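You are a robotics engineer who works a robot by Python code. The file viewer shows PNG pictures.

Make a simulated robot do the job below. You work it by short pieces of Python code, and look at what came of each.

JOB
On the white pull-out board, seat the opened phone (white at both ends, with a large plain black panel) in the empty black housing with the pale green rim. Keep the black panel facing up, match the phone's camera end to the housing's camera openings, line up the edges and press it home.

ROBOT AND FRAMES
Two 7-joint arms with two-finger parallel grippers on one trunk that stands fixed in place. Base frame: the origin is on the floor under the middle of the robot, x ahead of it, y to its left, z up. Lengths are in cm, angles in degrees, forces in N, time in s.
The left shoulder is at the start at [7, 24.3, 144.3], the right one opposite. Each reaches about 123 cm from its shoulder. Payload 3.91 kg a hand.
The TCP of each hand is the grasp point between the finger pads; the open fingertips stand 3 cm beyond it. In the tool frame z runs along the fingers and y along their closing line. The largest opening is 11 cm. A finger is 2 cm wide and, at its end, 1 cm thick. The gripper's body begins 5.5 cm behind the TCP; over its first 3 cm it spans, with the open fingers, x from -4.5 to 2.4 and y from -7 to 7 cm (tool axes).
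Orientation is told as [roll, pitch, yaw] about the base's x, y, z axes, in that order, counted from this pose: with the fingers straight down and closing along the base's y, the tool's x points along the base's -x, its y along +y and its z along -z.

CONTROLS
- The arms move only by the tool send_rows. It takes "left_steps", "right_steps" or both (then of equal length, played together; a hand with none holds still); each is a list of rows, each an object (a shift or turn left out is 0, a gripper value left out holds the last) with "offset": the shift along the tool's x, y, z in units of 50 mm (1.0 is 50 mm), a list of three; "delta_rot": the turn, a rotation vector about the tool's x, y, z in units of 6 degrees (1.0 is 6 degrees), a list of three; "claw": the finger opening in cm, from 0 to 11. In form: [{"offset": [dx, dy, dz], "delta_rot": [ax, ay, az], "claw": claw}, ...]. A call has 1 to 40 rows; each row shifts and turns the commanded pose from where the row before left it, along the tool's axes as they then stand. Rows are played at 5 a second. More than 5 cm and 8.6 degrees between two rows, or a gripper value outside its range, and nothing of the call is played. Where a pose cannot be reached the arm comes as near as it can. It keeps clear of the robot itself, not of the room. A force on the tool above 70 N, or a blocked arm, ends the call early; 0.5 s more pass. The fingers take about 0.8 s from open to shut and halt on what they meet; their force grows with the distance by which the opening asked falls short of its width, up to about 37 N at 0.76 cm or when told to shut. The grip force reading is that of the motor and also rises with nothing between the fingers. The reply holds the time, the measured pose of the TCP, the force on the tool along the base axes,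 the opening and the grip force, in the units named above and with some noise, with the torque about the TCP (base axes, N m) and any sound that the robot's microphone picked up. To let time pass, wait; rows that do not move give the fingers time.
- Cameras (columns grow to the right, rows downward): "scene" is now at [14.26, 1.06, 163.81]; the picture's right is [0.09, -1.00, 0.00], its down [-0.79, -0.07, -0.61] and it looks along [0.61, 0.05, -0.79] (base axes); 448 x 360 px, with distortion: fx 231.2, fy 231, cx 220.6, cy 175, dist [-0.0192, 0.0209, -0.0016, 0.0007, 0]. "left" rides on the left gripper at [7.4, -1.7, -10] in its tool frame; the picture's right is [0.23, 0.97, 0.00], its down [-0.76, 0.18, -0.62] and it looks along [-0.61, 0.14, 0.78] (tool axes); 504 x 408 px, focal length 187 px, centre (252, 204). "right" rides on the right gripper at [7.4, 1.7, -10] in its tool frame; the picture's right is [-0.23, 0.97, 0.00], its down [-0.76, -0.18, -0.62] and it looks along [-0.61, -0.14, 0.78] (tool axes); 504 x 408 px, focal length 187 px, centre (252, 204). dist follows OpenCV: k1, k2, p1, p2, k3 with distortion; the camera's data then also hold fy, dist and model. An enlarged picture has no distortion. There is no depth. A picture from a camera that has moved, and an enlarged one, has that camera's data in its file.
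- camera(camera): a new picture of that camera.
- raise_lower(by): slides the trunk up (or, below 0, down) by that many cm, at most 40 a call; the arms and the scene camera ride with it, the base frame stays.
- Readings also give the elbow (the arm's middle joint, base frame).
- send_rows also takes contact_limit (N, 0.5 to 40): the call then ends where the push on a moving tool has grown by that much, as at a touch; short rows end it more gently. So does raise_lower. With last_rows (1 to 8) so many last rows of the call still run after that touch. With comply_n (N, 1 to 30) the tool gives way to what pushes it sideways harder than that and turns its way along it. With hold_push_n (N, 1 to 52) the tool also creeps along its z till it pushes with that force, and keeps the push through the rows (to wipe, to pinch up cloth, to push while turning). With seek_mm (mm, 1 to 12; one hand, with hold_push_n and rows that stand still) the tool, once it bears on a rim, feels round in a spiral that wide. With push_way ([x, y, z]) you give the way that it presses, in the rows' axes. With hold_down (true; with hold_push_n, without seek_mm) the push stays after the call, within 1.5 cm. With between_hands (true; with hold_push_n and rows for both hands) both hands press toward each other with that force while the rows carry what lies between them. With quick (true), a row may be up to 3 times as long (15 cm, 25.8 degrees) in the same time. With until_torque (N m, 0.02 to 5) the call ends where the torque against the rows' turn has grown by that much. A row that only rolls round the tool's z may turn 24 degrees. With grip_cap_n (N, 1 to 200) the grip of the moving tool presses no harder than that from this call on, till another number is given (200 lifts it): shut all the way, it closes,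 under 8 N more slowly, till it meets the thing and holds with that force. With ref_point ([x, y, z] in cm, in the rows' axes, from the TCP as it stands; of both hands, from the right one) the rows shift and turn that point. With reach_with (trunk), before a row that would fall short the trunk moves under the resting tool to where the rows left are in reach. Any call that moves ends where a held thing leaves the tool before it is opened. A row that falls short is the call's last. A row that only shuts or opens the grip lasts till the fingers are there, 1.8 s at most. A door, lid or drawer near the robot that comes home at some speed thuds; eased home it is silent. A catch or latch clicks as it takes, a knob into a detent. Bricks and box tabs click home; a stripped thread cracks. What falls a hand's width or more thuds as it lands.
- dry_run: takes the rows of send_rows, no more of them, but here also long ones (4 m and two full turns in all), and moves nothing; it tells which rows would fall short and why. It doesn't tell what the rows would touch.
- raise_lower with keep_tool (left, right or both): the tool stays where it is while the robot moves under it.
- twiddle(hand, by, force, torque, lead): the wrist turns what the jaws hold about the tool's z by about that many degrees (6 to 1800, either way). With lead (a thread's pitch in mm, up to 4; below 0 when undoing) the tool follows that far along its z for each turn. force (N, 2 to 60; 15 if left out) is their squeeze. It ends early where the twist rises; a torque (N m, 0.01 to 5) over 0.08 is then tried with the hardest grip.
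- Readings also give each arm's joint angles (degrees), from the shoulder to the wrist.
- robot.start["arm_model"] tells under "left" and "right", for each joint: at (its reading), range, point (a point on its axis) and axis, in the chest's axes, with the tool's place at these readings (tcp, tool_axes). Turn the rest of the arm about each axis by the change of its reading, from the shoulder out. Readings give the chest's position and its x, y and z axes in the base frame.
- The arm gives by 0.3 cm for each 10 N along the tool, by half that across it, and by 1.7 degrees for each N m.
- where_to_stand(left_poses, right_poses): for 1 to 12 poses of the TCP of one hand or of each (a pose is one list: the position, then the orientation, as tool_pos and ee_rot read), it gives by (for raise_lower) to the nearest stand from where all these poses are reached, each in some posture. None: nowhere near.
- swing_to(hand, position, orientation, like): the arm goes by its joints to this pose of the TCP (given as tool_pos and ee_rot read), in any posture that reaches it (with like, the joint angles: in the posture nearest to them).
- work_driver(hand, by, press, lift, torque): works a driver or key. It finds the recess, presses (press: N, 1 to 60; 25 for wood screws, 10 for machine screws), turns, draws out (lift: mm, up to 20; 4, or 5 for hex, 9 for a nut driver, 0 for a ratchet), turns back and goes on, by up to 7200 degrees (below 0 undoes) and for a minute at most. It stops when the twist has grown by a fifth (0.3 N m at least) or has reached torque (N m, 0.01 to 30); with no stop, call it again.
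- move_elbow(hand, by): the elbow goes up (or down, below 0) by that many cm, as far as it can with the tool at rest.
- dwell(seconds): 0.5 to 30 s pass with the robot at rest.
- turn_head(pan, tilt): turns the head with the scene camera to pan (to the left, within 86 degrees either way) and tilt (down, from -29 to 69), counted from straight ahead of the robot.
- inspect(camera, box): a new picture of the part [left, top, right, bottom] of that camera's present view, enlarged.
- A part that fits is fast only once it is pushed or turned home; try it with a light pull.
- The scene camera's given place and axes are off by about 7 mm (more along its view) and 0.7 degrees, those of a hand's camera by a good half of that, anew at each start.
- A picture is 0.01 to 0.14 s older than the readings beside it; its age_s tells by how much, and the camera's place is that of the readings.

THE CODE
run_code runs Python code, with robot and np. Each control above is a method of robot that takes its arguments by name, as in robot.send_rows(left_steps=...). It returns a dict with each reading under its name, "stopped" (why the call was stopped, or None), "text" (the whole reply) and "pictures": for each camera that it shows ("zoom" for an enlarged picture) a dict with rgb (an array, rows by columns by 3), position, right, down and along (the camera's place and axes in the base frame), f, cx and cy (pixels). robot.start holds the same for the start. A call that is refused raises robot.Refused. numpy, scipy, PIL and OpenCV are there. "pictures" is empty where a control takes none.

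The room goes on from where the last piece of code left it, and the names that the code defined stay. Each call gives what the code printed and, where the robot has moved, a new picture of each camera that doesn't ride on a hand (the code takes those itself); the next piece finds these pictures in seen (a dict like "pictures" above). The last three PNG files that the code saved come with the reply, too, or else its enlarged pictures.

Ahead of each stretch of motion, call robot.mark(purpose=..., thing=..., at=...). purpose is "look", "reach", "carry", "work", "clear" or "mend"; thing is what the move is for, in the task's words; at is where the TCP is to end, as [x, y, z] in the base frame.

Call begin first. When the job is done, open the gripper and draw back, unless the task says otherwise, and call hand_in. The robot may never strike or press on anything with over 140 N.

Request:
begin()

```text
The code runs in /workdir/runs/start0.
clock: 0.0
left_tool_pos: [49.92, 40.04, 92.5]
left_ee_rot: [-0.1, 0.1, 0.1]
left_contact_force: [-1.1, 0.0, -0.3]
left_torque: [0.0, -0.01, -0.01]
left_finger_gap: 10.97
left_grip_force: 0.1
left_joint angles: [-4.6, 56.0, -18.6, 124.2, 49.0, -91.6, 37.8]
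left_elbow: [7.96, 68.44, 112.71]
right_tool_pos: [87.42, -14.42, 95.94]
right_ee_rot: [-0.1, 0.1, 0.1]
right_contact_force: [0.2, 0.2, 0.2]
right_torque: [0.01, 0.01, 0.02]
right_finger_gap: 10.99
right_grip_force: 0.0
right_joint angles: [47.3, 23.7, -50.5, 78.7, -131.9, 97.1, -141.8]
right_elbow: [45.98, -43.52, 111.93]
trunk travel left (down, up): [-88.8, 5.2]
chest position: [1.05, 0.37, 144.14]
chest axes: [[1.0, -0.0002, -0.0077], [0.0002, 1.0, -0.0021], [0.0077, 0.0021, 1.0]]
head pan, tilt: [5.0, 51.8]
at 0 s; pictures: scene
```

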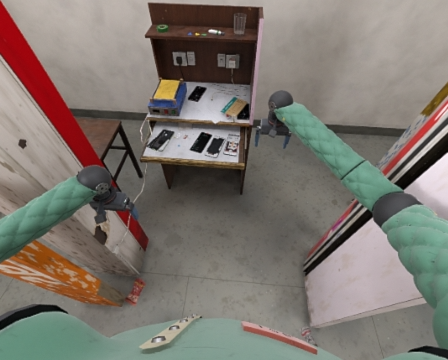

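```python
from PIL import Image
import json
print({k:v for k,v in robot.start.items() if k not in ('pictures','text')})
def save(p,name,scale=1):
    im=Image.fromarray(np.asarray(p['rgb']).astype('uint8'))
    if scale!=1: im=im.resize((int(im.width*scale),int(im.height*scale)),Image.LANCZOS)
    im.save(name)
r=robot.inspect(camera='scene',box=[135,110,255,180])
z1=r['pictures']['zoom']; print({k:v for k,v in z1.items() if k!='rgb'}, z1['rgb'].shape)
save(z1,'z1.png')
r=robot.inspect(camera='scene',box=[180,120,245,170])
z2=r['pictures']['zoom']; save(z2,'z2.png');print({k:v for k,v in z2.items() if k!='rgb'}, z2['rgb'].shape)
r=robot.camera(camera='right'); pr=r['pictures']['right']; save(pr,'r.png',2)
```

```text
{'stopped': None, 'clock': 0.0, 'left_tool_pos': [49.92, 40.04, 92.5], 'left_ee_rot': [-0.1, 0.1, 0.1], 'left_contact_force': [-1.1, 0.0, -0.3], 'left_torque': [0.0, -0.01, -0.01], 'left_finger_gap': 10.97, 'left_grip_force': 0.1, 'left_joint angles': [-4.6, 56.0, -18.6, 124.2, 49.0, -91.6, 37.8], 'left_elbow': [7.96, 68.44, 112.71], 'right_tool_pos': [87.42, -14.42, 95.94], 'right_ee_rot': [-0.1, 0.1, 0.1], 'right_contact_force': [0.2, 0.2, 0.2], 'right_torque': [0.01, 0.01, 0.02], 'right_finger_gap': 10.99, 'right_grip_force': 0.0, 'right_joint angles': [47.3, 23.7, -50.5, 78.7, -131.9, 97.1, -141.8], 'right_elbow': [45.98, -43.52, 111.93], 'trunk travel left (down, up)': [-88.8, 5.2], 'chest position': [1.05, 0.37, 144.14], 'chest axes': [[1.0, -0.0002, -0.0077], [0.0002, 1.0, -0.0021], [0.0077, 0.0021, 1.0]], 'head pan, tilt': [5.0, 51.8], 'arm_model': {'left': {'at': [-4.62, 55.98, -18.64, 124.16, 48.97, -91.57, 37.85], 'range': [[-66.0, 170.0], [-23.0, 147.0], [-147.0, 147.0], [2.0, 144.0], [-164.0, 164.0], [-115.0, 115.0], [-172.0, 172.0]], 'point':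 [[5.89, 15.28, 0.15], [5.89, 23.94, 0.17], [5.23, 37.41, -8.85], [7.12, 68.17, -31.15], [21.53, 60.55, -32.97], [48.31, 39.73, -31.74], [48.39, 39.74, -37.24]], 'axis': [[0.0, -1.0, -0.0021], [0.9973, 0.0002, -0.0729], [0.0408, -0.83, 0.5562], [-0.376, -0.5285, -0.7611], [-0.7889, 0.6134, -0.0362], [-0.6135, -0.7897, -0.011], [-0.0138, -0.0033, 0.9999]], 'slides': [False, False, False, False, False, False, False], 'tcp': [48.57, 39.79, -50.74], 'tool_axes': [[-0.9999, -0.0001, -0.0138], [-0.0001, 1.0, 0.0033], [0.0138, 0.0033, -0.9999]]}, 'right': {'at': [47.26, 23.71, -50.49, 78.68, -131.89, 97.12, -141.76], 'range': [[-66.0, 170.0], [-23.0, 147.0], [-147.0, 147.0], [2.0, 144.0], [-164.0, 164.0], [-115.0, 115.0], [-172.0, 172.0]], 'point': [[5.89, -15.9, 0.09], [5.89, -24.56, 0.07], [16.88, -31.06, -9.94], [44.96, -43.62, -32.32], [59.37, -35.79, -32.57], [85.77, -14.97, -27.92], [85.85, -14.95, -33.42]], 'axis': [[0.0, -1.0, -0.0021], [-0.673, 0.0016, -0.7396], [0.6772, -0.4008, -0.617], [0.33, -0.5841, 0.7416], [0.7778, 0.6134, 0.137], [-0.6186, 0.7857, -0.0064], [0.0143, 0.0031, -0.9999]], 'slides': [False, False, False, False, False, False, False], 'tcp': [86.04, -14.91, -46.92], 'tool_axes': [[-0.9999, 0.0004, -0.0143], [0.0004, 1.0, 0.0031], [0.0143, 0.0031, -0.9999]]}}}
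{'position': array([ 14.26,   1.06, 163.81]), 'right': array([ 0.0878, -0.9961,  0.0015]), 'down': array([-0.7877, -0.0703, -0.612 ]), 'along': array([ 0.6098,  0.0526, -0.7908]), 'f': 861.1, 'cx': 319.9, 'cy': 291.1, 'age_s': 0.044} (358, 448, 3)
{'position': array([ 14.26,   1.06, 163.81]), 'right': array([ 0.0878, -0.9961,  0.0015]), 'down': array([-0.7877, -0.0703, -0.612 ]), 'along': array([ 0.6098,  0.0526, -0.7908]), 'f': 1590.8, 'cx': 279.8, 'cy': 385.7, 'age_s': 0.044} (358, 448, 3)
at 0 s; pictures: z1.png, z2.png, r.png
```

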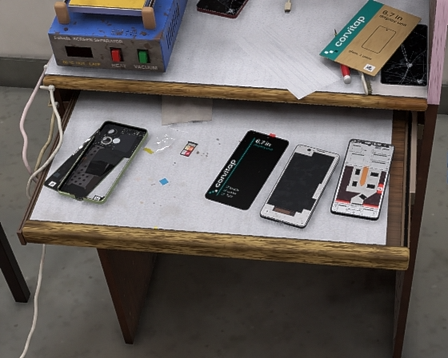

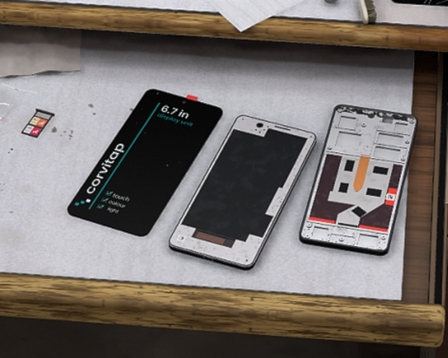

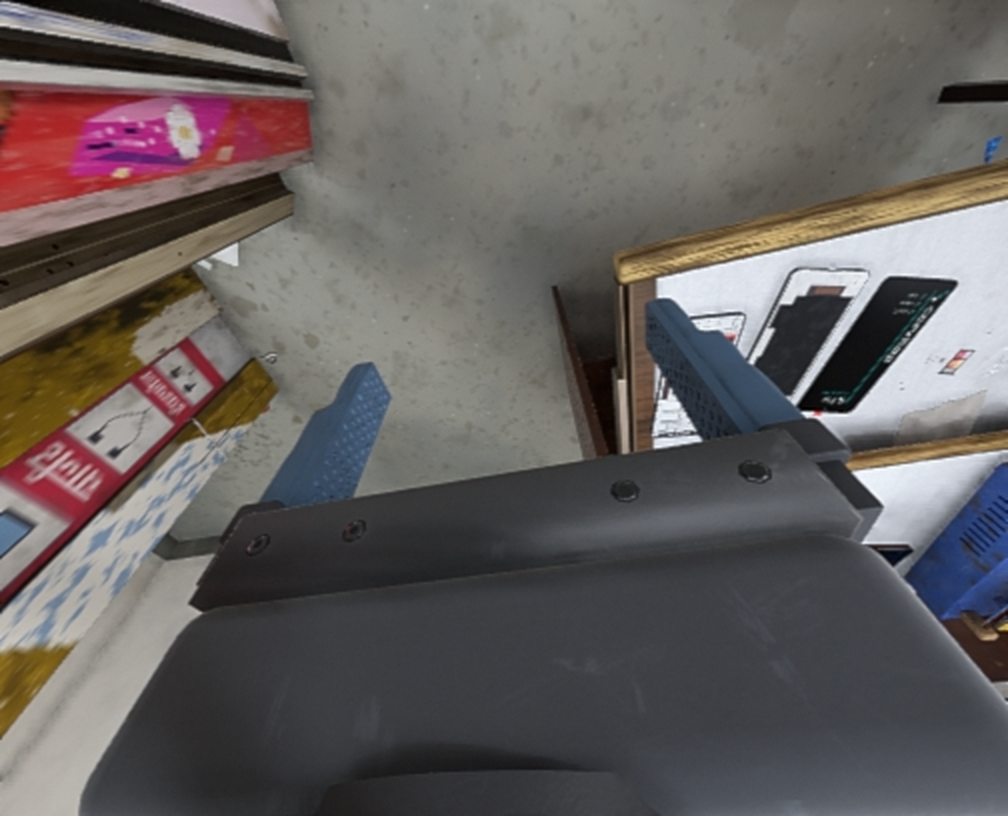

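```python
def zoom(cam,box,name,scale=2):
    r=robot.inspect(camera=cam,box=box); z=r['pictures']['zoom']; save(z,name,scale); return z
zh=zoom('scene',[143,123,181,155],'zh.png')
zp=zoom('scene',[197,131,233,161],'zp.png')
za=zoom('scene',[130,60,270,180],'za.png')
for z in (zh,zp,za): print({k:v for k,v in z.items() if k!='rgb'}, z['rgb'].shape)
```

```text
{'position': array([ 14.26,   1.06, 163.81]), 'right': array([ 0.0878, -0.9961,  0.0015]), 'down': array([-0.7877, -0.0703, -0.612 ]), 'along': array([ 0.6098,  0.0526, -0.7908]), 'f': 2582.1, 'cx': 880.1, 'cy': 582.2, 'age_s': 0.044} (358, 448, 3)
{'position': array([ 14.26,   1.06, 163.81]), 'right': array([ 0.0878, -0.9961,  0.0015]), 'down': array([-0.7877, -0.0703, -0.612 ]), 'along': array([ 0.6098,  0.0526, -0.7908]), 'f': 2755.7, 'cx': 290.7, 'cy': 524.9, 'age_s': 0.044} (358, 448, 3)
{'position': array([ 14.26,   1.06, 163.81]), 'right': array([ 0.0878, -0.9961,  0.0015]), 'down': array([-0.7877, -0.0703, -0.612 ]), 'along': array([ 0.6098,  0.0526, -0.7908]), 'f': 688.4, 'cx': 285.7, 'cy': 343.3, 'age_s': 0.044} (358, 448, 3)
at 0 s; pictures: zh.png, zp.png, za.png
```

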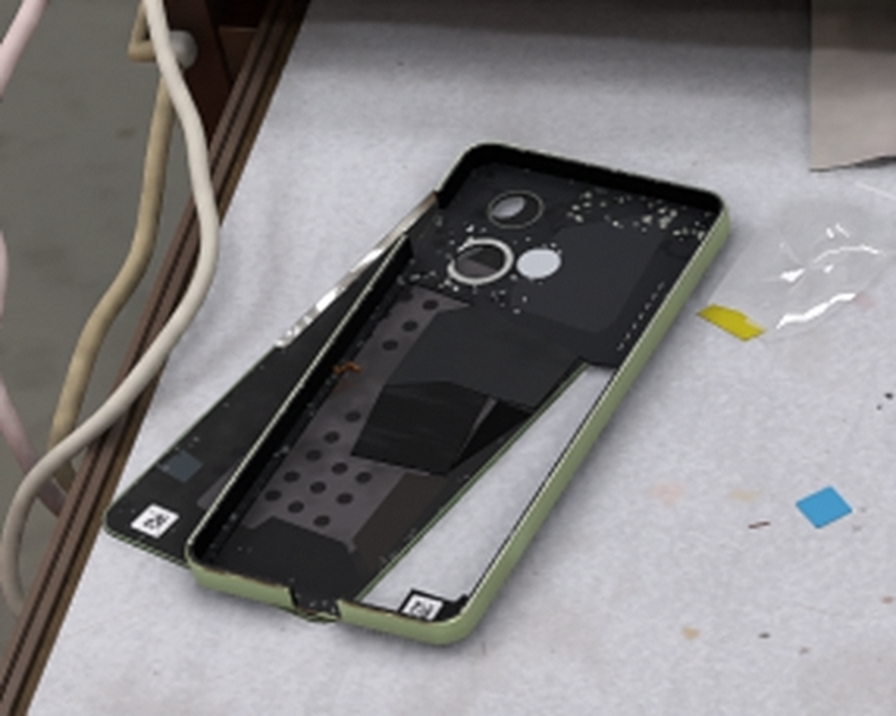

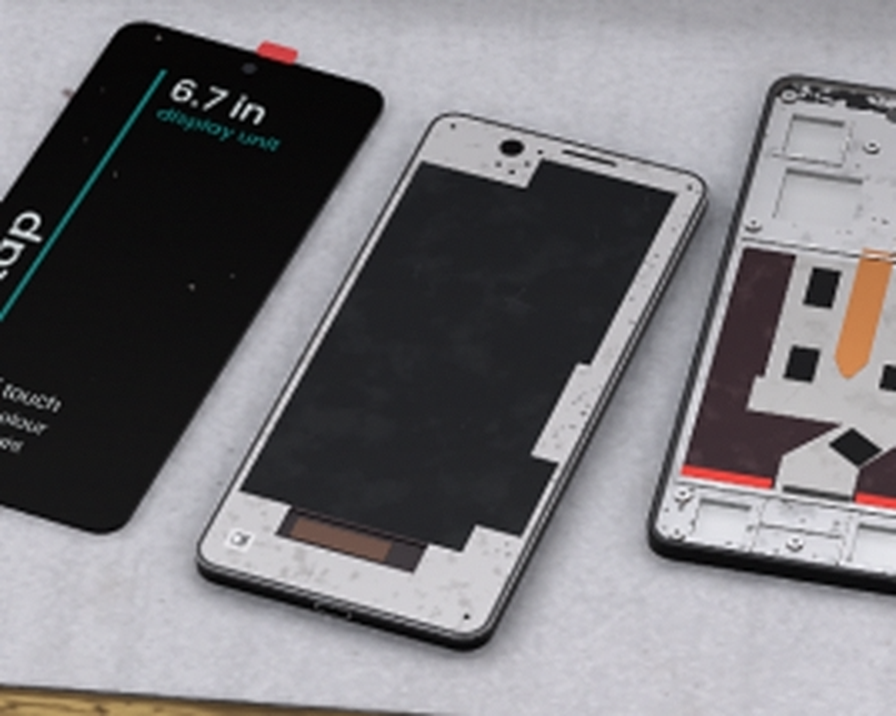

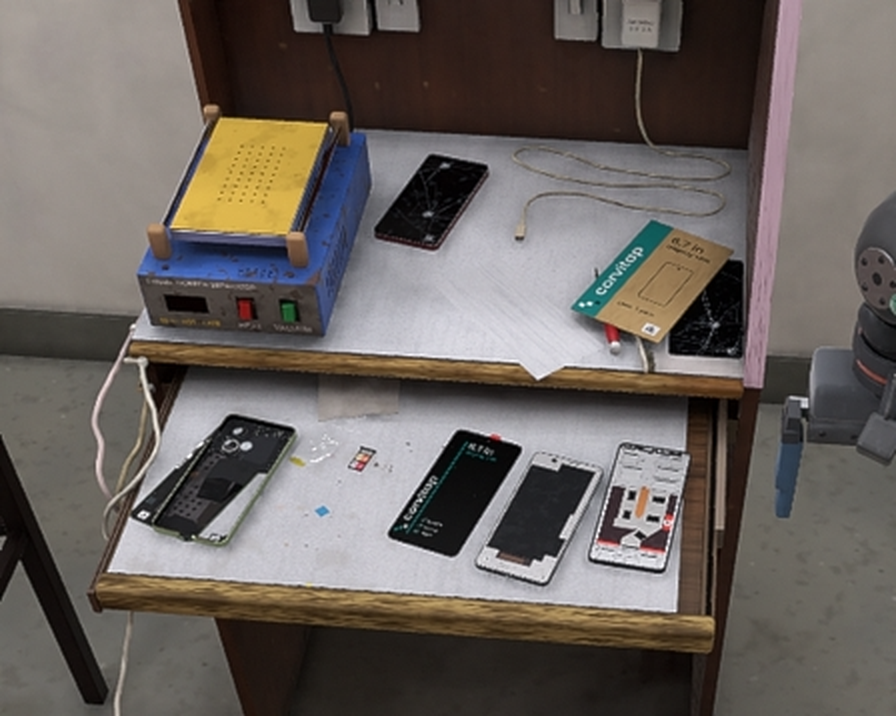

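```python
r=robot.camera(camera='left'); pl=r['pictures']['left']; save(pl,'l.png',2)
zr=zoom('right',[330,110,490,238],'zr.png')
print({k:v for k,v in zr.items() if k!='rgb'}, zr['rgb'].shape)
print({k:v for k,v in pl.items() if k!='rgb'}, pl['rgb'].shape)
save(z2,'z2.png',2)
```

```text
{'position': array([ 80.24, -12.71, 105.99]), 'right': array([ 0.2288,  0.9735, -0.0016]), 'down': array([ 0.7616, -0.178 ,  0.6231]), 'along': array([ 0.6063, -0.1438, -0.7821]), 'f': 588.3, 'cx': -245.7, 'cy': 298.5, 'age_s': 0.042} (408, 504, 3)
{'position': array([ 42.49,  38.53, 102.52]), 'right': array([-2.252e-01,  9.743e-01, -5.000e-04]), 'down': array([0.7622, 0.1765, 0.6228]), 'along': array([ 0.6069,  0.1398, -0.7824]), 'f': 186.8, 'cx': 252.0, 'cy': 204.0, 'age_s': 0.021} (408, 504, 3)
at 0 s; pictures: l.png, zr.png, z2.png
```

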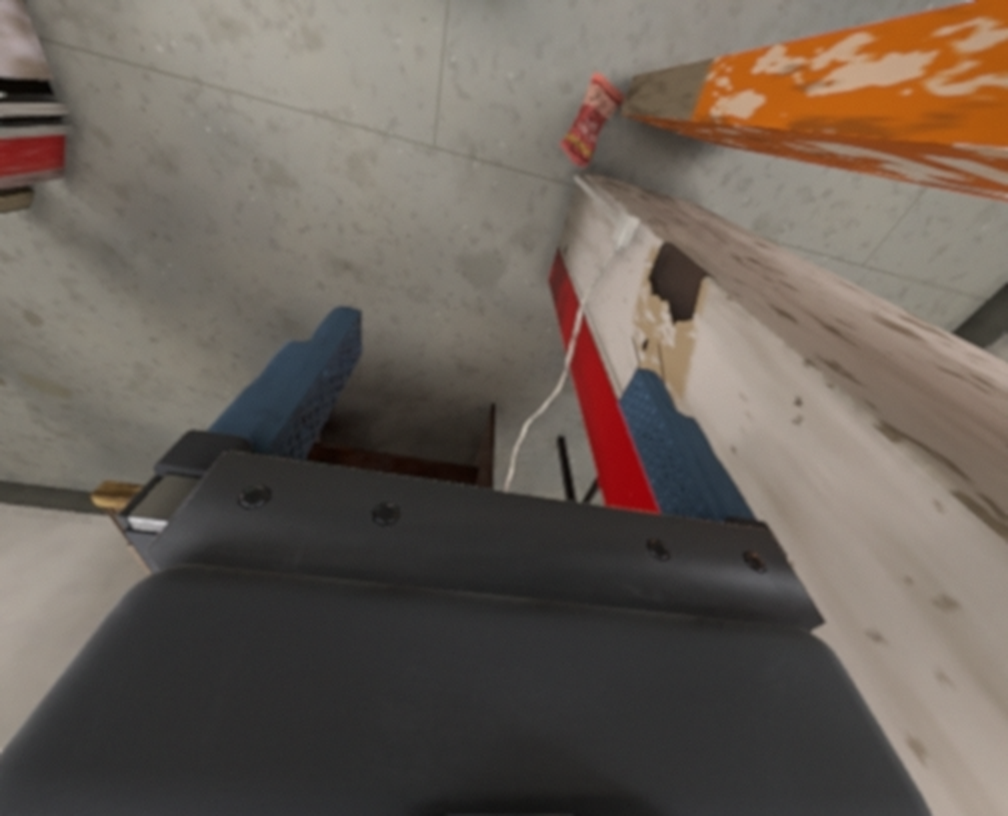

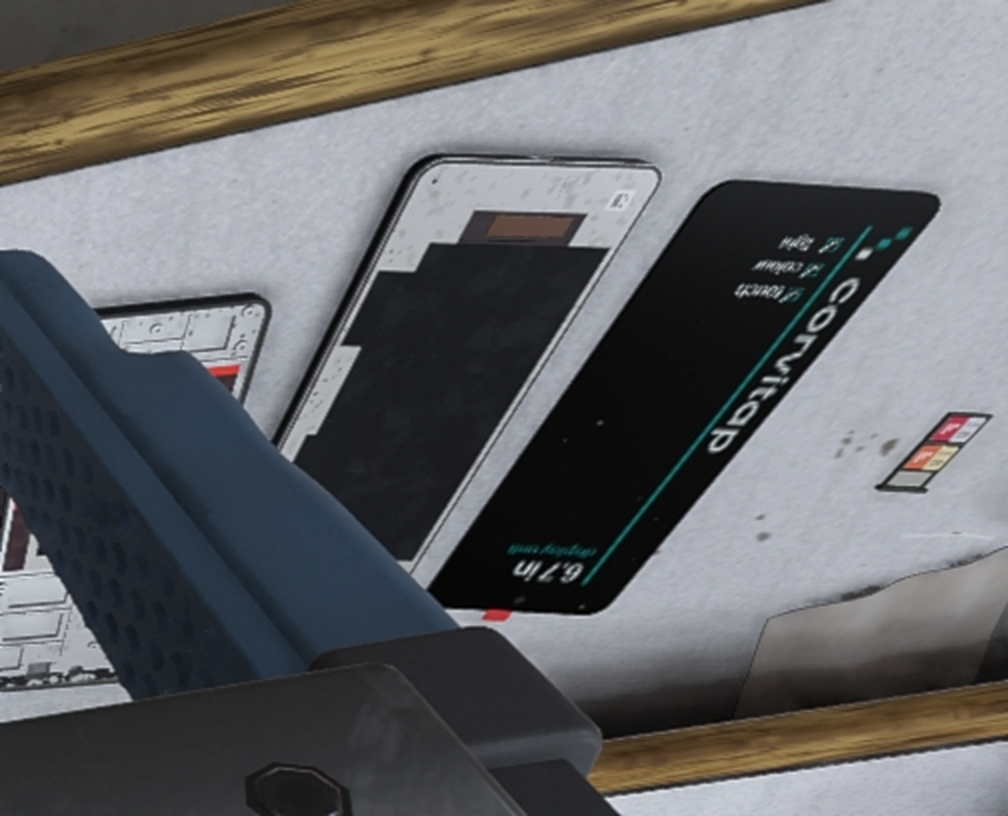

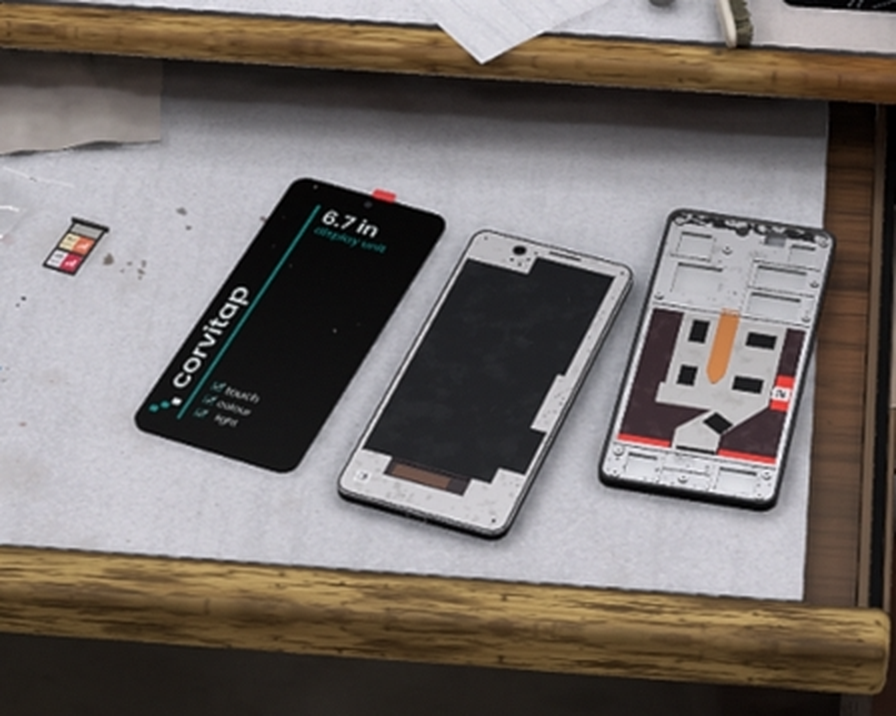

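```python
def ray(p,u,v,s=2):
    u=(u+0.5)/s-0.5; v=(v+0.5)/s-0.5
    d=np.array(p['along'])+(u-p['cx'])/p['f']*np.array(p['right'])+(v-p['cy'])/p['f']*np.array(p['down'])
    return np.array(p['position'],float),d/np.linalg.norm(d)
def tri(*rs):
    A=np.zeros((3,3));b=np.zeros(3)
    for o,d in rs:
        M=np.eye(3)-np.outer(d,d);A+=M;b+=M@o
    x=np.linalg.solve(A,b)
    return x,[round(float(np.linalg.norm(np.cross(x-o,d))),2) for o,d in rs]
def onz(p,u,v,z,s=2):
    o,d=ray(p,u,v,s); return o+d*(z-o[2])/d[2]
def proj(p,X,s=2):
    d=np.array(X,float)-p['position']; w=d@p['along']
    return np.stack([((d@p['right'])/w*p['f']+p['cx']+0.5)*s-0.5,((d@p['down'])/w*p['f']+p['cy']+0.5)*s-0.5],-1)
np.set_printoptions(precision=2,suppress=True,linewidth=150)
for n,a,b in [('screw',(493,521),(435,181)),('qr',(361,475),(620,200)),('red',(384,196),(497,615)),('sim',(75,247),(936,450)),('sq',(177,401),(864,254))]:
    print(n,tri(ray(z2,*a),ray(zr,*b)))
```

```text
screw (array([98.08, 11.01, 71.09]), [0.13, 0.13])
qr (array([99.91, 16.43, 71.21]), [0.09, 0.09])
red (array([116.64,  17.55,  70.92]), [0.19, 0.19])
sim (array([112.08,  30.15,  71.02]), [0.1, 0.1])
sq (array([103.53,  24.41,  71.03]), [0.13, 0.13])
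at 0 s; pictures: none, as the robot has not moved
```

```python
import cv2
def ortho(p,z,x0,x1,y0,y1,ppc=30,grid=True,name=None,step=2):
    H=int((x1-x0)*ppc);W=int((y1-y0)*ppc)
    xs=x1-(np.arange(H))/ppc; ys=y1-(np.arange(W))/ppc
    X,Y=np.meshgrid(xs,ys,indexing='ij')
    P=np.stack([X,Y,np.full_like(X,z)],-1)
    uv=proj(p,P,1).astype('float32')
    im=cv2.remap(np.asarray(p['rgb']).astype('uint8'),uv[...,0],uv[...,1],cv2.INTER_CUBIC)
    if grid:
        ov=im.copy()
        for x in range(int(np.ceil(x0/step)*step),int(x1)+1,step):
            r_=int(round((x1-x)*ppc)); cv2.line(ov,(0,r_),(W,r_),(255,0,0),1)
        for y in range(int(np.ceil(y0/step)*step),int(y1)+1,step):
            c=int(round((y1-y)*ppc)); cv2.line(ov,(c,0),(c,H),(255,0,0),1)
        im=cv2.addWeighted(ov,0.3,im,0.7,0)
        for x in range(int(np.ceil(x0/step)*step),int(x1)+1,step):
            cv2.putText(im,str(x),(0,int((x1-x)*ppc)-2),0,0.4,(255,255,0),1)
        for y in range(int(np.ceil(y0/step)*step),int(y1)+1,step):
            cv2.putText(im,str(y),(int((y1-y)*ppc)+2,12),0,0.4,(255,255,0),1)
    if name: Image.fromarray(im).save(name)
    return im
ortho(z2,71.2,92,122,-6,28,name='o1.png');
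ortho(zh,71.7,96,122,32,56,ppc=36,name='o2.png');
ortho(za,70.8,88,130,-10,60,ppc=15,name='o3.png',step=5);
```

```text
at 0 s; pictures: o1.png, o2.png, o3.png
```

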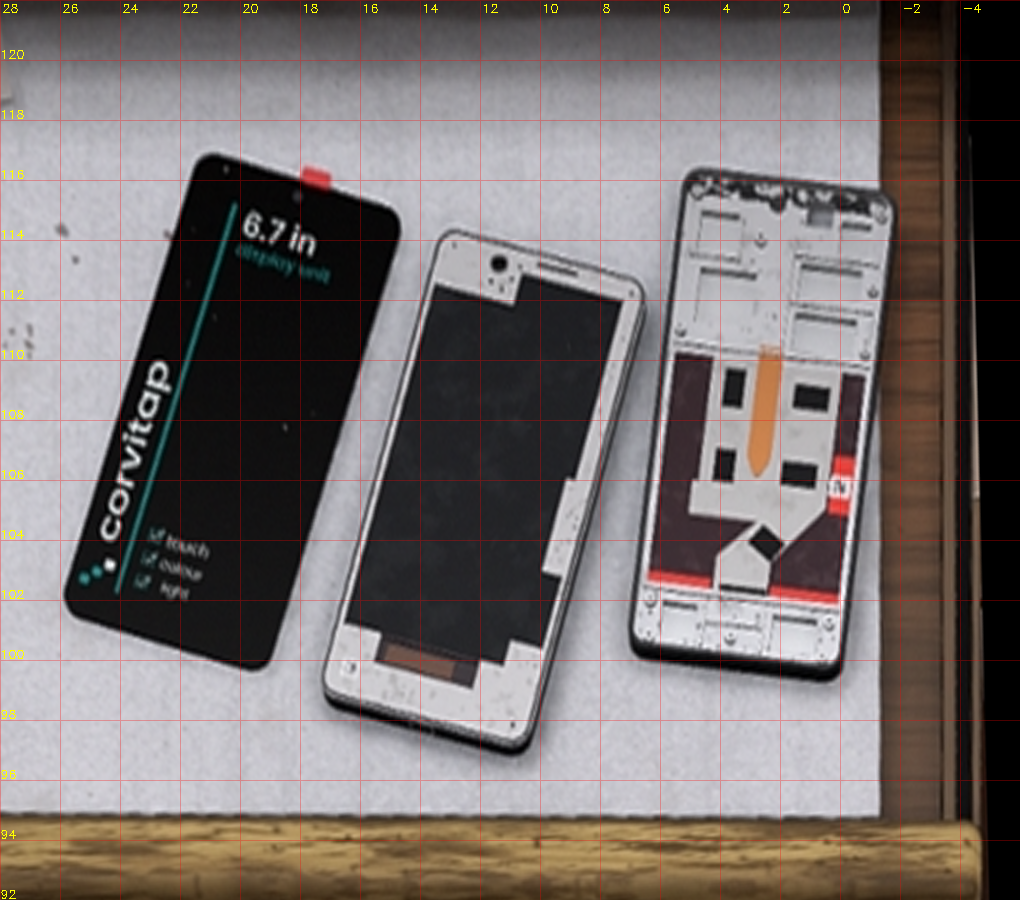

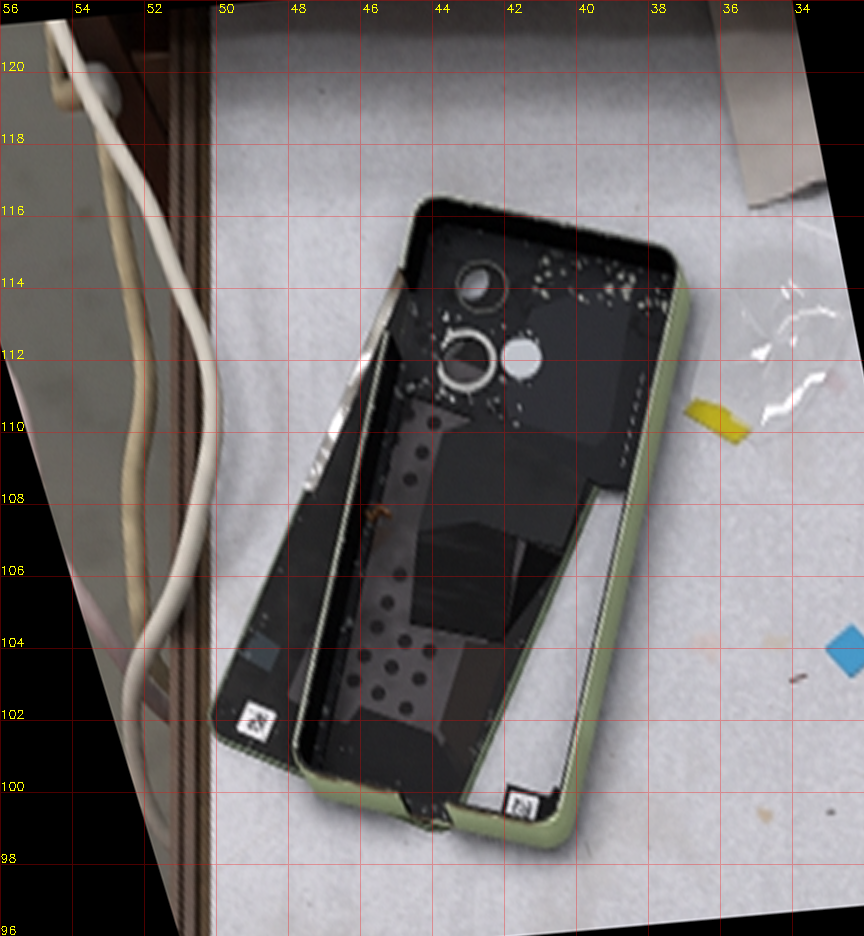

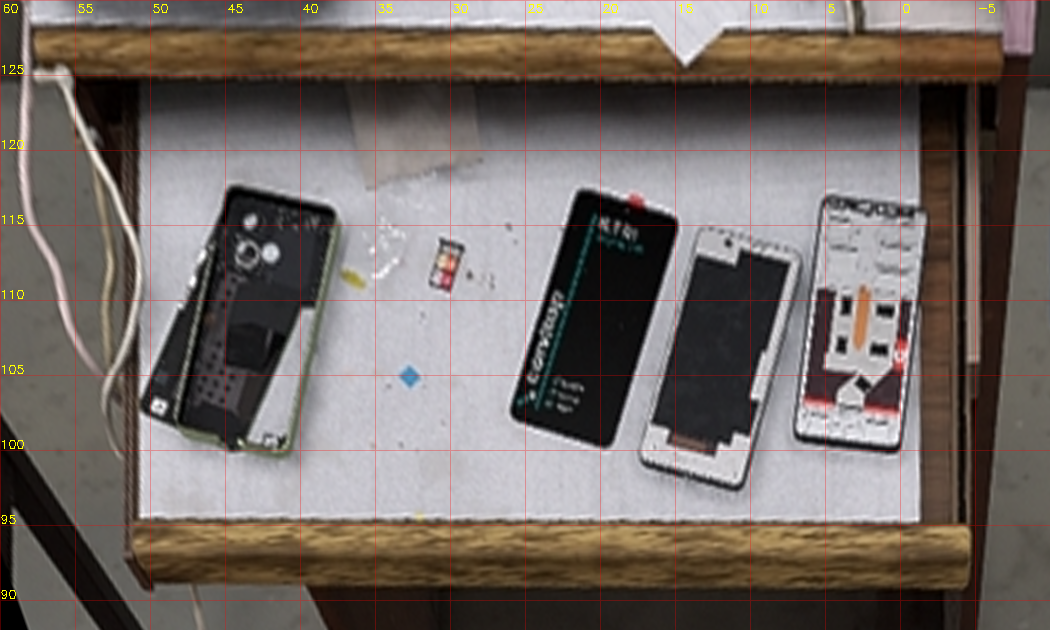

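```python
zl=zoom('scene',[0,0,448,360],'zl.png',2)
zl2=zoom('scene',[0,140,220,330],'zl2.png',2)
zr2=zoom('right',[384,180,504,310],'zr2.png',2)
print(onz(pl,553,255,0), onz(pl,578,178,0), onz(pl,622,95,0))
for pitch in (0,-10,-20,-30):
    ps=[[105.8,12,73.8,0,pitch,-15],[107.9,42.5,74.5,0,pitch,-12],[113.5,41.3,74.5,0,pitch,-12],[107,30,82,0,pitch,-12]]
    print(pitch,robot.where_to_stand(left_poses=ps)['text'])
```

```text
[68.61 57.66  0.  ] [50.6  58.09  0.  ] [34.36 61.95  0.  ]
0 by: None
-10 by: None
-20 by: None
-30 by: None
at 0 s; pictures: scene, zl.png, zl2.png, zr2.png
```

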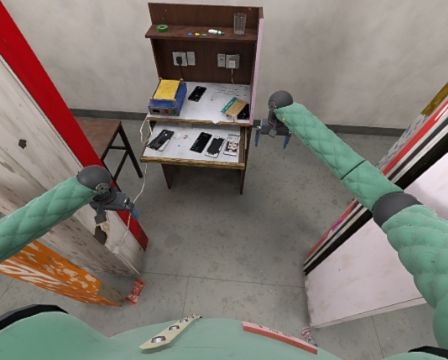

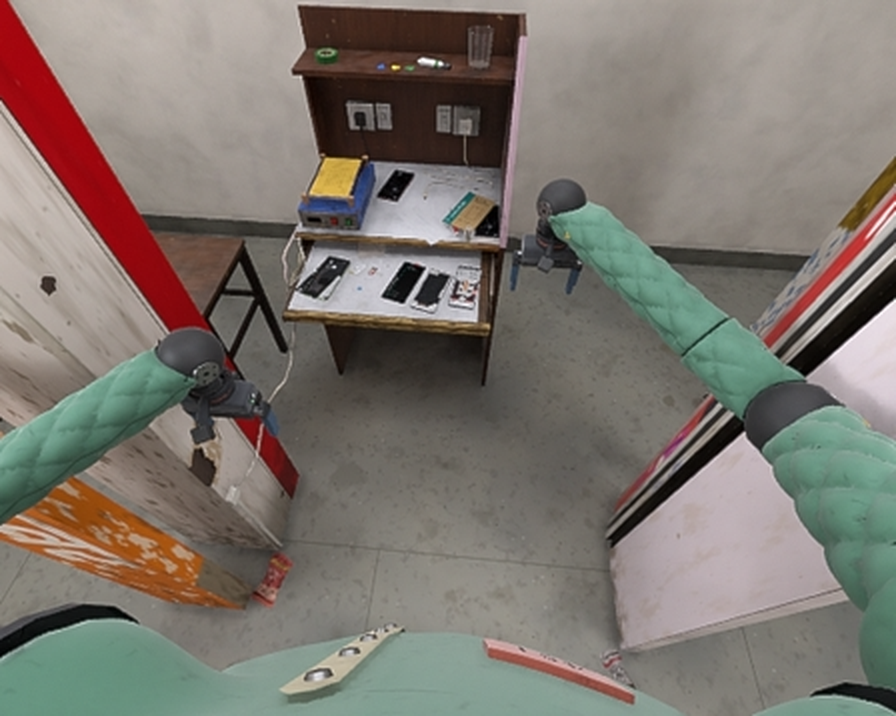

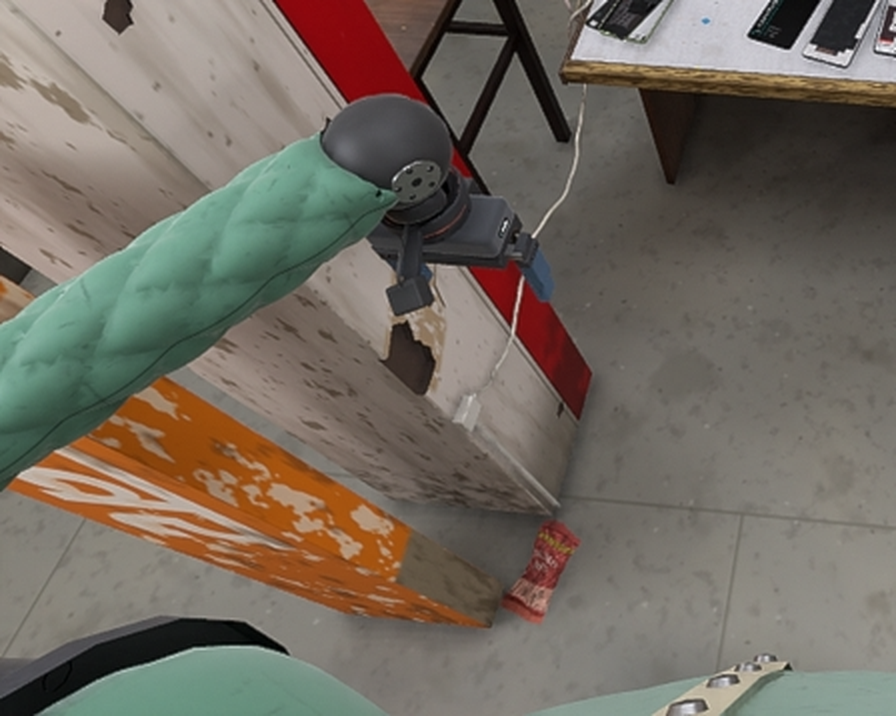

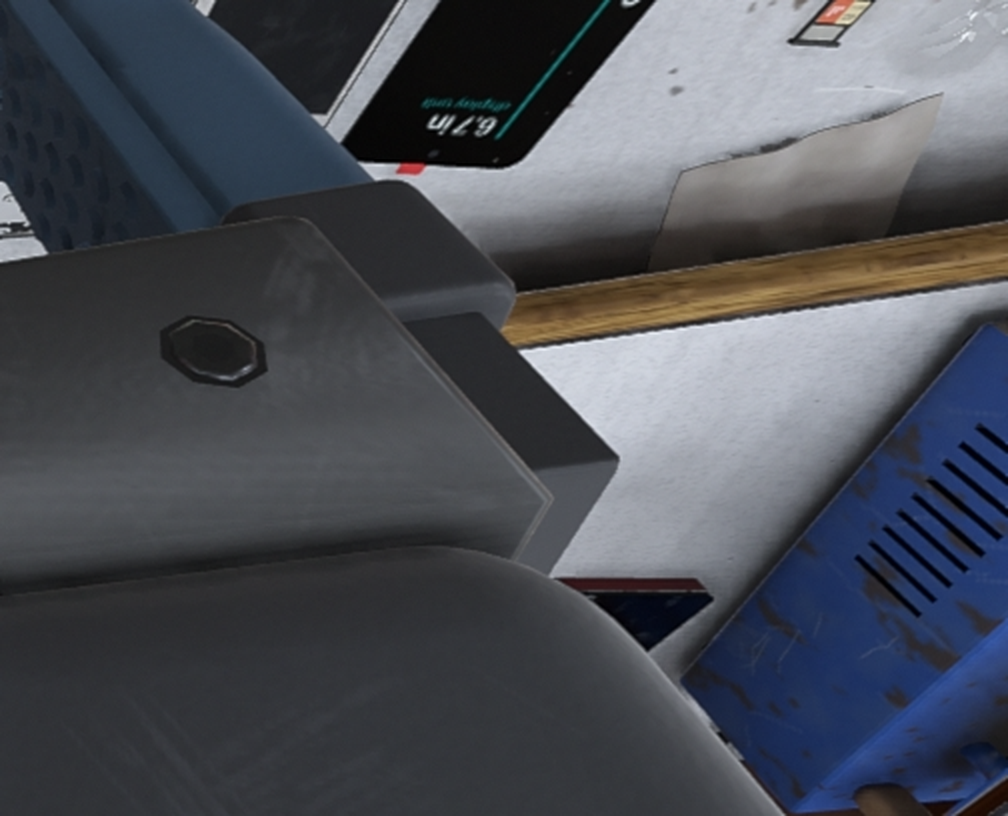

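```python
for pitch in (0,-15,-30,-45):
  for P in ([105.8,12,73.8],[107.9,42.5,74.5],[113.5,41.3,74.5],[107,30,82]):
    r=robot.where_to_stand(left_poses=[P+[0,pitch,-13]])
    r2=robot.where_to_stand(right_poses=[P+[0,pitch,-13]])
    print(pitch,P,r['text'],'|',r2['text'])
# desk edge: top white boundary
for z in (76,77,78,79,80,81):
    print(z,onz(zr2,800,312,z),onz(za,400,348,z))
```

```text
0 [105.8, 12, 73.8] by: None | by: None
0 [107.9, 42.5, 74.5] by: None | by: None
0 [113.5, 41.3, 74.5] by: None | by: None
0 [107, 30, 82] by: None | by: None
-15 [105.8, 12, 73.8] by: -40.0 | by: None
-15 [107.9, 42.5, 74.5] by: -40.0 | by: None
-15 [113.5, 41.3, 74.5] by: None | by: None
-15 [107, 30, 82] by: -40.0 | by: None
-30 [105.8, 12, 73.8] by: -50.0 | by: -50.0
-30 [107.9, 42.5, 74.5] by: -50.0 | by: None
-30 [113.5, 41.3, 74.5] by: None | by: None
-30 [107, 30, 82] by: -40.0 | by: None
-45 [105.8, 12, 73.8] by: -50.0 | by: -50.0
-45 [107.9, 42.5, 74.5] by: -50.0 | by: None
-45 [113.5, 41.3, 74.5] by: -50.0 | by: None
-45 [107, 30, 82] by: -40.0 | by: None
76 [122.27  29.04  76.  ] [123.    27.71  76.  ]
77 [120.87  27.65  77.  ] [121.76  27.4   77.  ]
78 [119.47  26.25  78.  ] [120.52  27.1   78.  ]
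79 [118.07  24.86  79.  ] [119.28  26.8   79.  ]
80 [116.67  23.47  80.  ] [118.04  26.49  80.  ]
81 [115.26  22.08  81.  ] [116.81  26.19  81.  ]
at 0 s; pictures: scene
```

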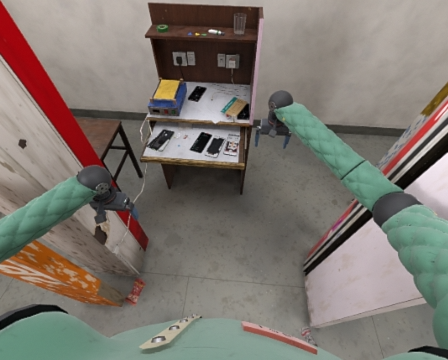

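```python
from scipy.spatial.transform import Rotation as Rot
from scipy.optimize import least_squares
AM=robot.start['arm_model']
R0=np.diag([-1.,1,-1])
def Rof(rpy): return Rot.from_euler('xyz',rpy,degrees=True).as_matrix()@R0
def rpyof(R): return Rot.from_matrix(R@R0).as_euler('xyz',degrees=True)
def fk(hand,q,chest=(1.05,0.37,144.14),axes=None):
    m=AM[hand]; R=np.eye(3);t=np.zeros(3);pts=[]
    for i in range(7):
        p=np.array(m['point'][i]);a=np.array(m['axis'][i]);a=a/np.linalg.norm(a)
        pts.append(R@p+t)
        Ri=Rot.from_rotvec(a*np.radians(q[i]-m['at'][i])).as_matrix()
        t=R@(p-Ri@p)+t; R=R@Ri
    C=np.array(robot.start['chest axes'] if axes is None else axes).T
    return C@(R@np.array(m['tcp'])+t)+chest, C@R@np.array(m['tool_axes']).T, np.array([C@p+chest for p in pts])
q0=robot.start['left_joint angles']
print(fk('left',q0))
for e in (2,10,20,30,40,50,60):
    q=list(q0);q[3]=e; _,_,pts=fk('left',q); print(e,np.linalg.norm(pts[5]-pts[1]))
for z in (70,72): print('board corner',onz(pr,615,255,z),onz(pr,617,283,z),onz(pr,617,450,z))
print('right wall',onz(zl,610,540,0),onz(zl,614,505,0),onz(zl,622,650,0))
print('left wall',onz(zl,298,475,0),onz(zl,282,548,0),onz(zl,250,595,0),onz(zl,245,608,0))
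print('desk legs',onz(zl,340,374,0),onz(zl,484,385,0), onz(pr,555,287,0))
```

```text
(array([49.26, 40.05, 93.01]), array([[-1.  ,  0.  ,  0.01],
       [ 0.  ,  1.  ,  0.  ],
       [-0.01,  0.  , -1.  ]]), array([[  6.94,  15.65, 144.21],
       [  6.95,  24.31, 144.21],
       [  6.22,  37.76, 135.18],
       [  7.96,  68.49, 112.81],
       [ 22.35,  60.86, 110.91],
       [ 49.13,  40.03, 112.01],
       [ 49.17,  40.03, 106.51]]))
2 104.11793330381107
10 104.256286225318
20 103.71626349153979
30 102.38818677016579
40 100.28220408851188
50 97.41441934743567
60 93.80677861925011
board corner [92.75 -5.18 70.  ] [95.46 -5.12 70.  ] [118.57  -6.17  70.  ]
board corner [92.06 -5.6  72.  ] [94.61 -5.54 72.  ] [116.44  -6.54  72.  ]
right wall [ 62.86 -52.24   0.  ] [ 75.12 -55.27   0.  ] [ 31.25 -51.57   0.  ]
left wall [76.06 60.29  0.  ] [50.47 58.49  0.  ] [35.75 64.37  0.  ] [32.07 64.68  0.  ]
desk legs [122.18  54.95   0.  ] [122.05  -7.31   0.  ] [122.16  -7.79   0.  ]
at 0 s; pictures: none, as the robot has not moved
```

```python
zg=zoom('scene',[240,85,320,155],'zg.png',2)
def draw(p,segs,name,s=2,pts=()):
    im=np.array(Image.fromarray(np.asarray(p['rgb']).astype('uint8')).resize((p['rgb'].shape[1]*s,p['rgb'].shape[0]*s),Image.LANCZOS))
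    for P,c in segs:
        uv=proj(p,np.array(P),s)
        cv2.polylines(im,[np.round(uv*16).astype('int32')],False,c,1,cv2.LINE_AA,4)
    for P,c in pts:
        uv=proj(p,np.array(P),s); cv2.circle(im,tuple(np.round(uv).astype(int)),3,c,1)
    Image.fromarray(im).save(name)
def boxsegs(T,R,xr,yr,zs):
    return [([np.array(T)+R@np.array([x,y,z]) for x,y in [(xr[0],yr[0]),(xr[1],yr[0]),(xr[1],yr[1]),(xr[0],yr[1]),(xr[0],yr[0])]],(255,255,0)) for z in zs]
draw(zg,boxsegs(robot.start['right_tool_pos'],R0,(-4.5,2.4),(-7,7),(-5.5,-8.5))+boxsegs(robot.start['right_tool_pos'],R0,(-1,1),(-5.5,5.5),(3,)),'zg.png')
zg2=zoom('scene',[70,160,150,230],'zg2.png',2)
draw(zg2,boxsegs(robot.start['left_tool_pos'],R0,(-4.5,2.4),(-7,7),(-5.5,-8.5))+boxsegs(robot.start['left_tool_pos'],R0,(-1,1),(-5.5,5.5),(3,)),'zg2.png')
zf=zoom('left',[120,130,380,270],'zf.png',2)
draw(zf,boxsegs(robot.start['left_tool_pos'],Rof(robot.start['left_ee_rot']),(-1,1),(-5.5,5.5),(3,0)),'zf.png')
```

```text
at 0 s; pictures: zg.png, zg2.png, zf.png
```

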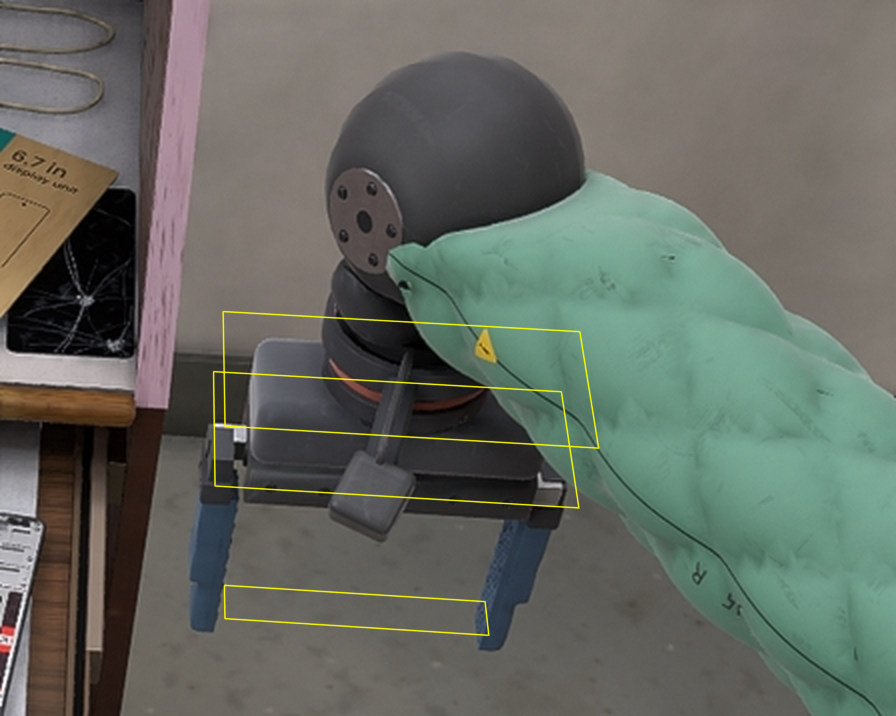

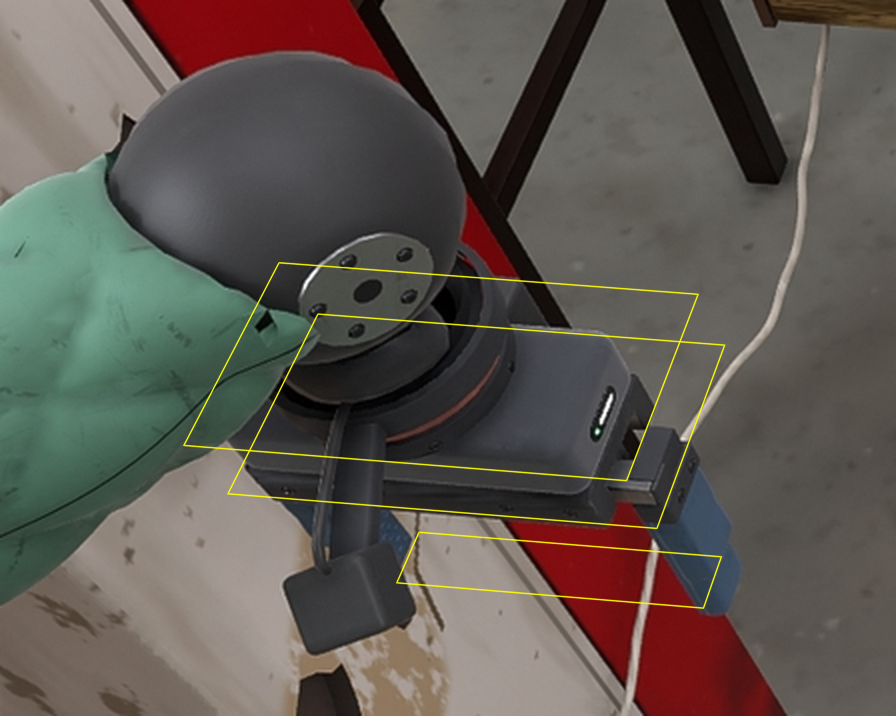

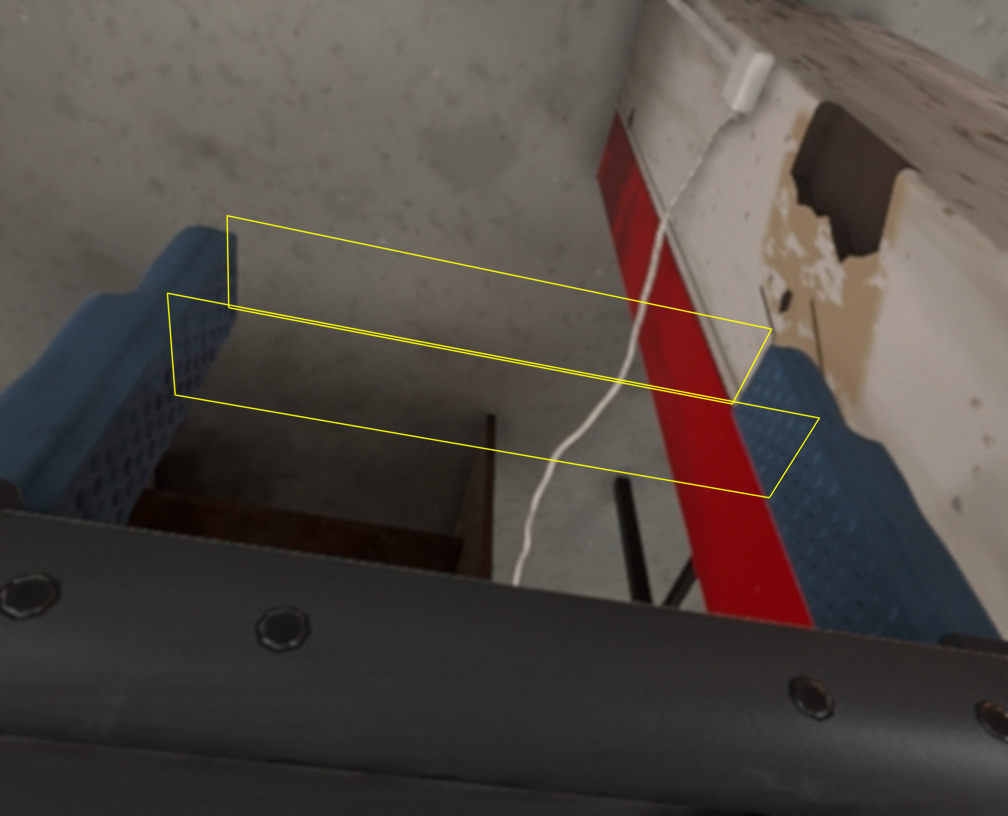

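```python
def ik(hand,P,R,qs,chest,elb=None,w=0.02):
    lo,hi=np.array(AM[hand]['range']).T
    def f(q):
        p,Rr,pts=fk(hand,q,chest)
        e=[p-P,30*Rot.from_matrix(Rr@R.T).as_rotvec()]
        e.append(w*(pts[3]-elb) if elb is not None else 0.002*(q-qs))
        return np.concatenate(e)
    s=least_squares(f,np.clip(qs,lo+.1,hi-.1),bounds=(lo,hi)); return s.x
def clear(pts):
    S=np.concatenate([np.linspace(pts[1],pts[3],20),np.linspace(pts[3],pts[5],20)])
    def d(x0,x1,y0): 
        dx=np.maximum(0,np.maximum(x0-S[:,0],S[:,0]-x1)); dy=np.maximum(0,y0-S[:,1]); return np.hypot(dx,dy).min()
    return round(d(30,36,61.5),1),round(d(50,77,57.5),1)
ch=np.array(robot.start['chest position']); q0=np.array(q0)
PA=np.array([99,14,88.]); RA=Rof([0,-15,-15])
for elb in (None,[50,40,100],[50,32,100]):
    qA=ik('left',PA,RA,q0,ch,elb); print(qA)
    for s in np.linspace(0,1,9):
        p,R,pts=fk('left',q0+(qA-q0)*s,ch); print('  ',p,rpyof(R),pts[3],clear(pts))
def mkrows(P0,Ra,way,step=3.0,rstep=5.0,claw=None,ease=False):
    rows=[];P=np.array(P0,float);R=Ra
    for P1,R1 in way:
        P1=np.array(P1,float); rv=Rot.from_matrix(R.T@R1).as_rotvec()
        n=max(1,int(np.ceil(max(np.linalg.norm(P1-P)/step,np.degrees(np.linalg.norm(rv))/rstep))))
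        Rc=R
        for i in range(n):
            row={'offset':list(map(float,Rc.T@(P1-P)/n/5)),'delta_rot':list(map(float,np.degrees(rv)/n/6))}
            if claw is not None: row['claw']=claw
            rows.append(row); Rc=Rc@Rot.from_rotvec(rv/n).as_matrix()
        P,R=P1,R1
    return rows
rows=mkrows(robot.start['left_tool_pos'],Rof(robot.start['left_ee_rot']),[(PA,RA)])
d=robot.dry_run(left_steps=rows); print(d)
```

```text
[ 46.45  11.97 -39.92  55.32  32.82 -75.06   8.77]
   [49.26 40.05 93.01] [ 0.07 -0.38 -0.07] [  7.96  68.49 112.81] (np.float64(6.9), np.float64(14.9))
   [55.89 39.78 89.82] [-1.84 -2.67  1.39] [ 11.51  65.18 108.9 ] (np.float64(6.0), np.float64(12.4))
   [62.53 38.56 87.08] [-3.52 -4.66  1.88] [ 15.89  61.48 105.78] (np.float64(6.2), np.float64(11.3))
   [69.17 36.34 84.95] [-4.8  -6.47  1.4 ] [ 20.91  57.42 103.62] (np.float64(7.4), np.float64(11.4))
   [75.74 33.17 83.59] [-5.53 -8.2  -0.07] [ 26.35  53.04 102.54] (np.float64(9.2), np.float64(12.7))
   [82.15 29.15 83.15] [-5.54 -9.92 -2.49] [ 31.98  48.37 102.59] (np.float64(13.1), np.float64(14.8))
   [88.25 24.46 83.72] [ -4.71 -11.67  -5.83] [ 37.56  43.48 103.79] (np.float64(18.1), np.float64(17.5))
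   [93.9  19.33 85.34] [ -2.9  -13.39 -10.03] [ 42.85  38.4  106.12] (np.float64(24.1), np.float64(20.4))
   [99. 14. 88.] [ -0. -15. -15.] [ 47.61  33.19 109.48] (np.float64(30.1), np.float64(24.4))
[ 46.68  12.25 -40.68  55.33  33.43 -74.85   9.11]
   [49.26 40.05 93.01] [ 0.07 -0.38 -0.07] [  7.96  68.49 112.81] (np.float64(6.9), np.float64(14.9))
   [55.85 39.73 89.79] [-1.89 -2.61  1.37] [ 11.53  65.2  108.92] (np.float64(6.0), np.float64(12.4))
   [62.47 38.47 87.03] [-3.6  -4.55  1.84] [ 15.92  61.52 105.83] (np.float64(6.2), np.float64(11.3))
   [69.1  36.22 84.89] [-4.9  -6.34  1.33] [ 20.95  57.48 103.69] (np.float64(7.3), np.float64(11.4))
   [75.67 33.02 83.53] [-5.63 -8.06 -0.15] [ 26.4   53.13 102.62] (np.float64(9.1), np.float64(12.7))
   [82.07 28.99 83.09] [-5.65 -9.8  -2.58] [ 32.05  48.5  102.7 ] (np.float64(13.0), np.float64(14.7))
   [88.18 24.33 83.67] [ -4.8  -11.57  -5.91] [ 37.64  43.63 103.92] (np.float64(17.9), np.float64(17.3))
   [93.86 19.25 85.31] [ -2.95 -13.34 -10.07] [ 42.93  38.59 106.27] (np.float64(23.9), np.float64(20.2))
   [99. 14. 88.] [ -0. -15. -15.] [ 47.7   33.41 109.65] (np.float64(30.0), np.float64(24.2))
[ 43.4    7.57 -28.69  55.32  23.55 -77.78   3.55]
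   [49.26 40.05 93.01] [ 0.07 -0.38 -0.07] [  7.96  68.49 112.81] (np.float64(6.9), np.float64(14.9))
   [56.41 40.38 90.26] [-1.25 -3.74  1.65] [ 11.32  64.9  108.54] (np.float64(6.1), np.float64(12.2))
   [63.41 39.79 87.88] [-2.46 -6.45  2.49] [ 15.52  60.84 105.09] (np.float64(6.5), np.float64(11.0))
   [70.24 38.13 85.98] [-3.42 -8.64  2.34] [ 20.39  56.37 102.62] (np.float64(8.2), np.float64(11.3))
   [76.87 35.32 84.7 ] [ -4.   -10.41   1.13] [ 25.69  51.53 101.24] (np.float64(10.9), np.float64(13.0))
   [83.21 31.37 84.17] [ -4.07 -11.89  -1.21] [ 31.18  46.38 101.03] (np.float64(15.1), np.float64(15.8))
   [89.13 26.38 84.51] [ -3.51 -13.14  -4.69] [ 36.61  40.97 102.01] (np.float64(20.5), np.float64(19.5))
   [94.45 20.52 85.79] [ -2.19 -14.2   -9.31] [ 41.73  35.38 104.14] (np.float64(26.7), np.float64(23.5))
   [99. 14. 88.] [ -0. -15. -15.] [ 46.31  29.66 107.32] (np.float64(32.9), np.float64(28.1))
{'stopped': None, 'text': 'every row is in reach', 'every row is in reach': '', 'pictures': {}}
at 0 s; pictures: scene
```

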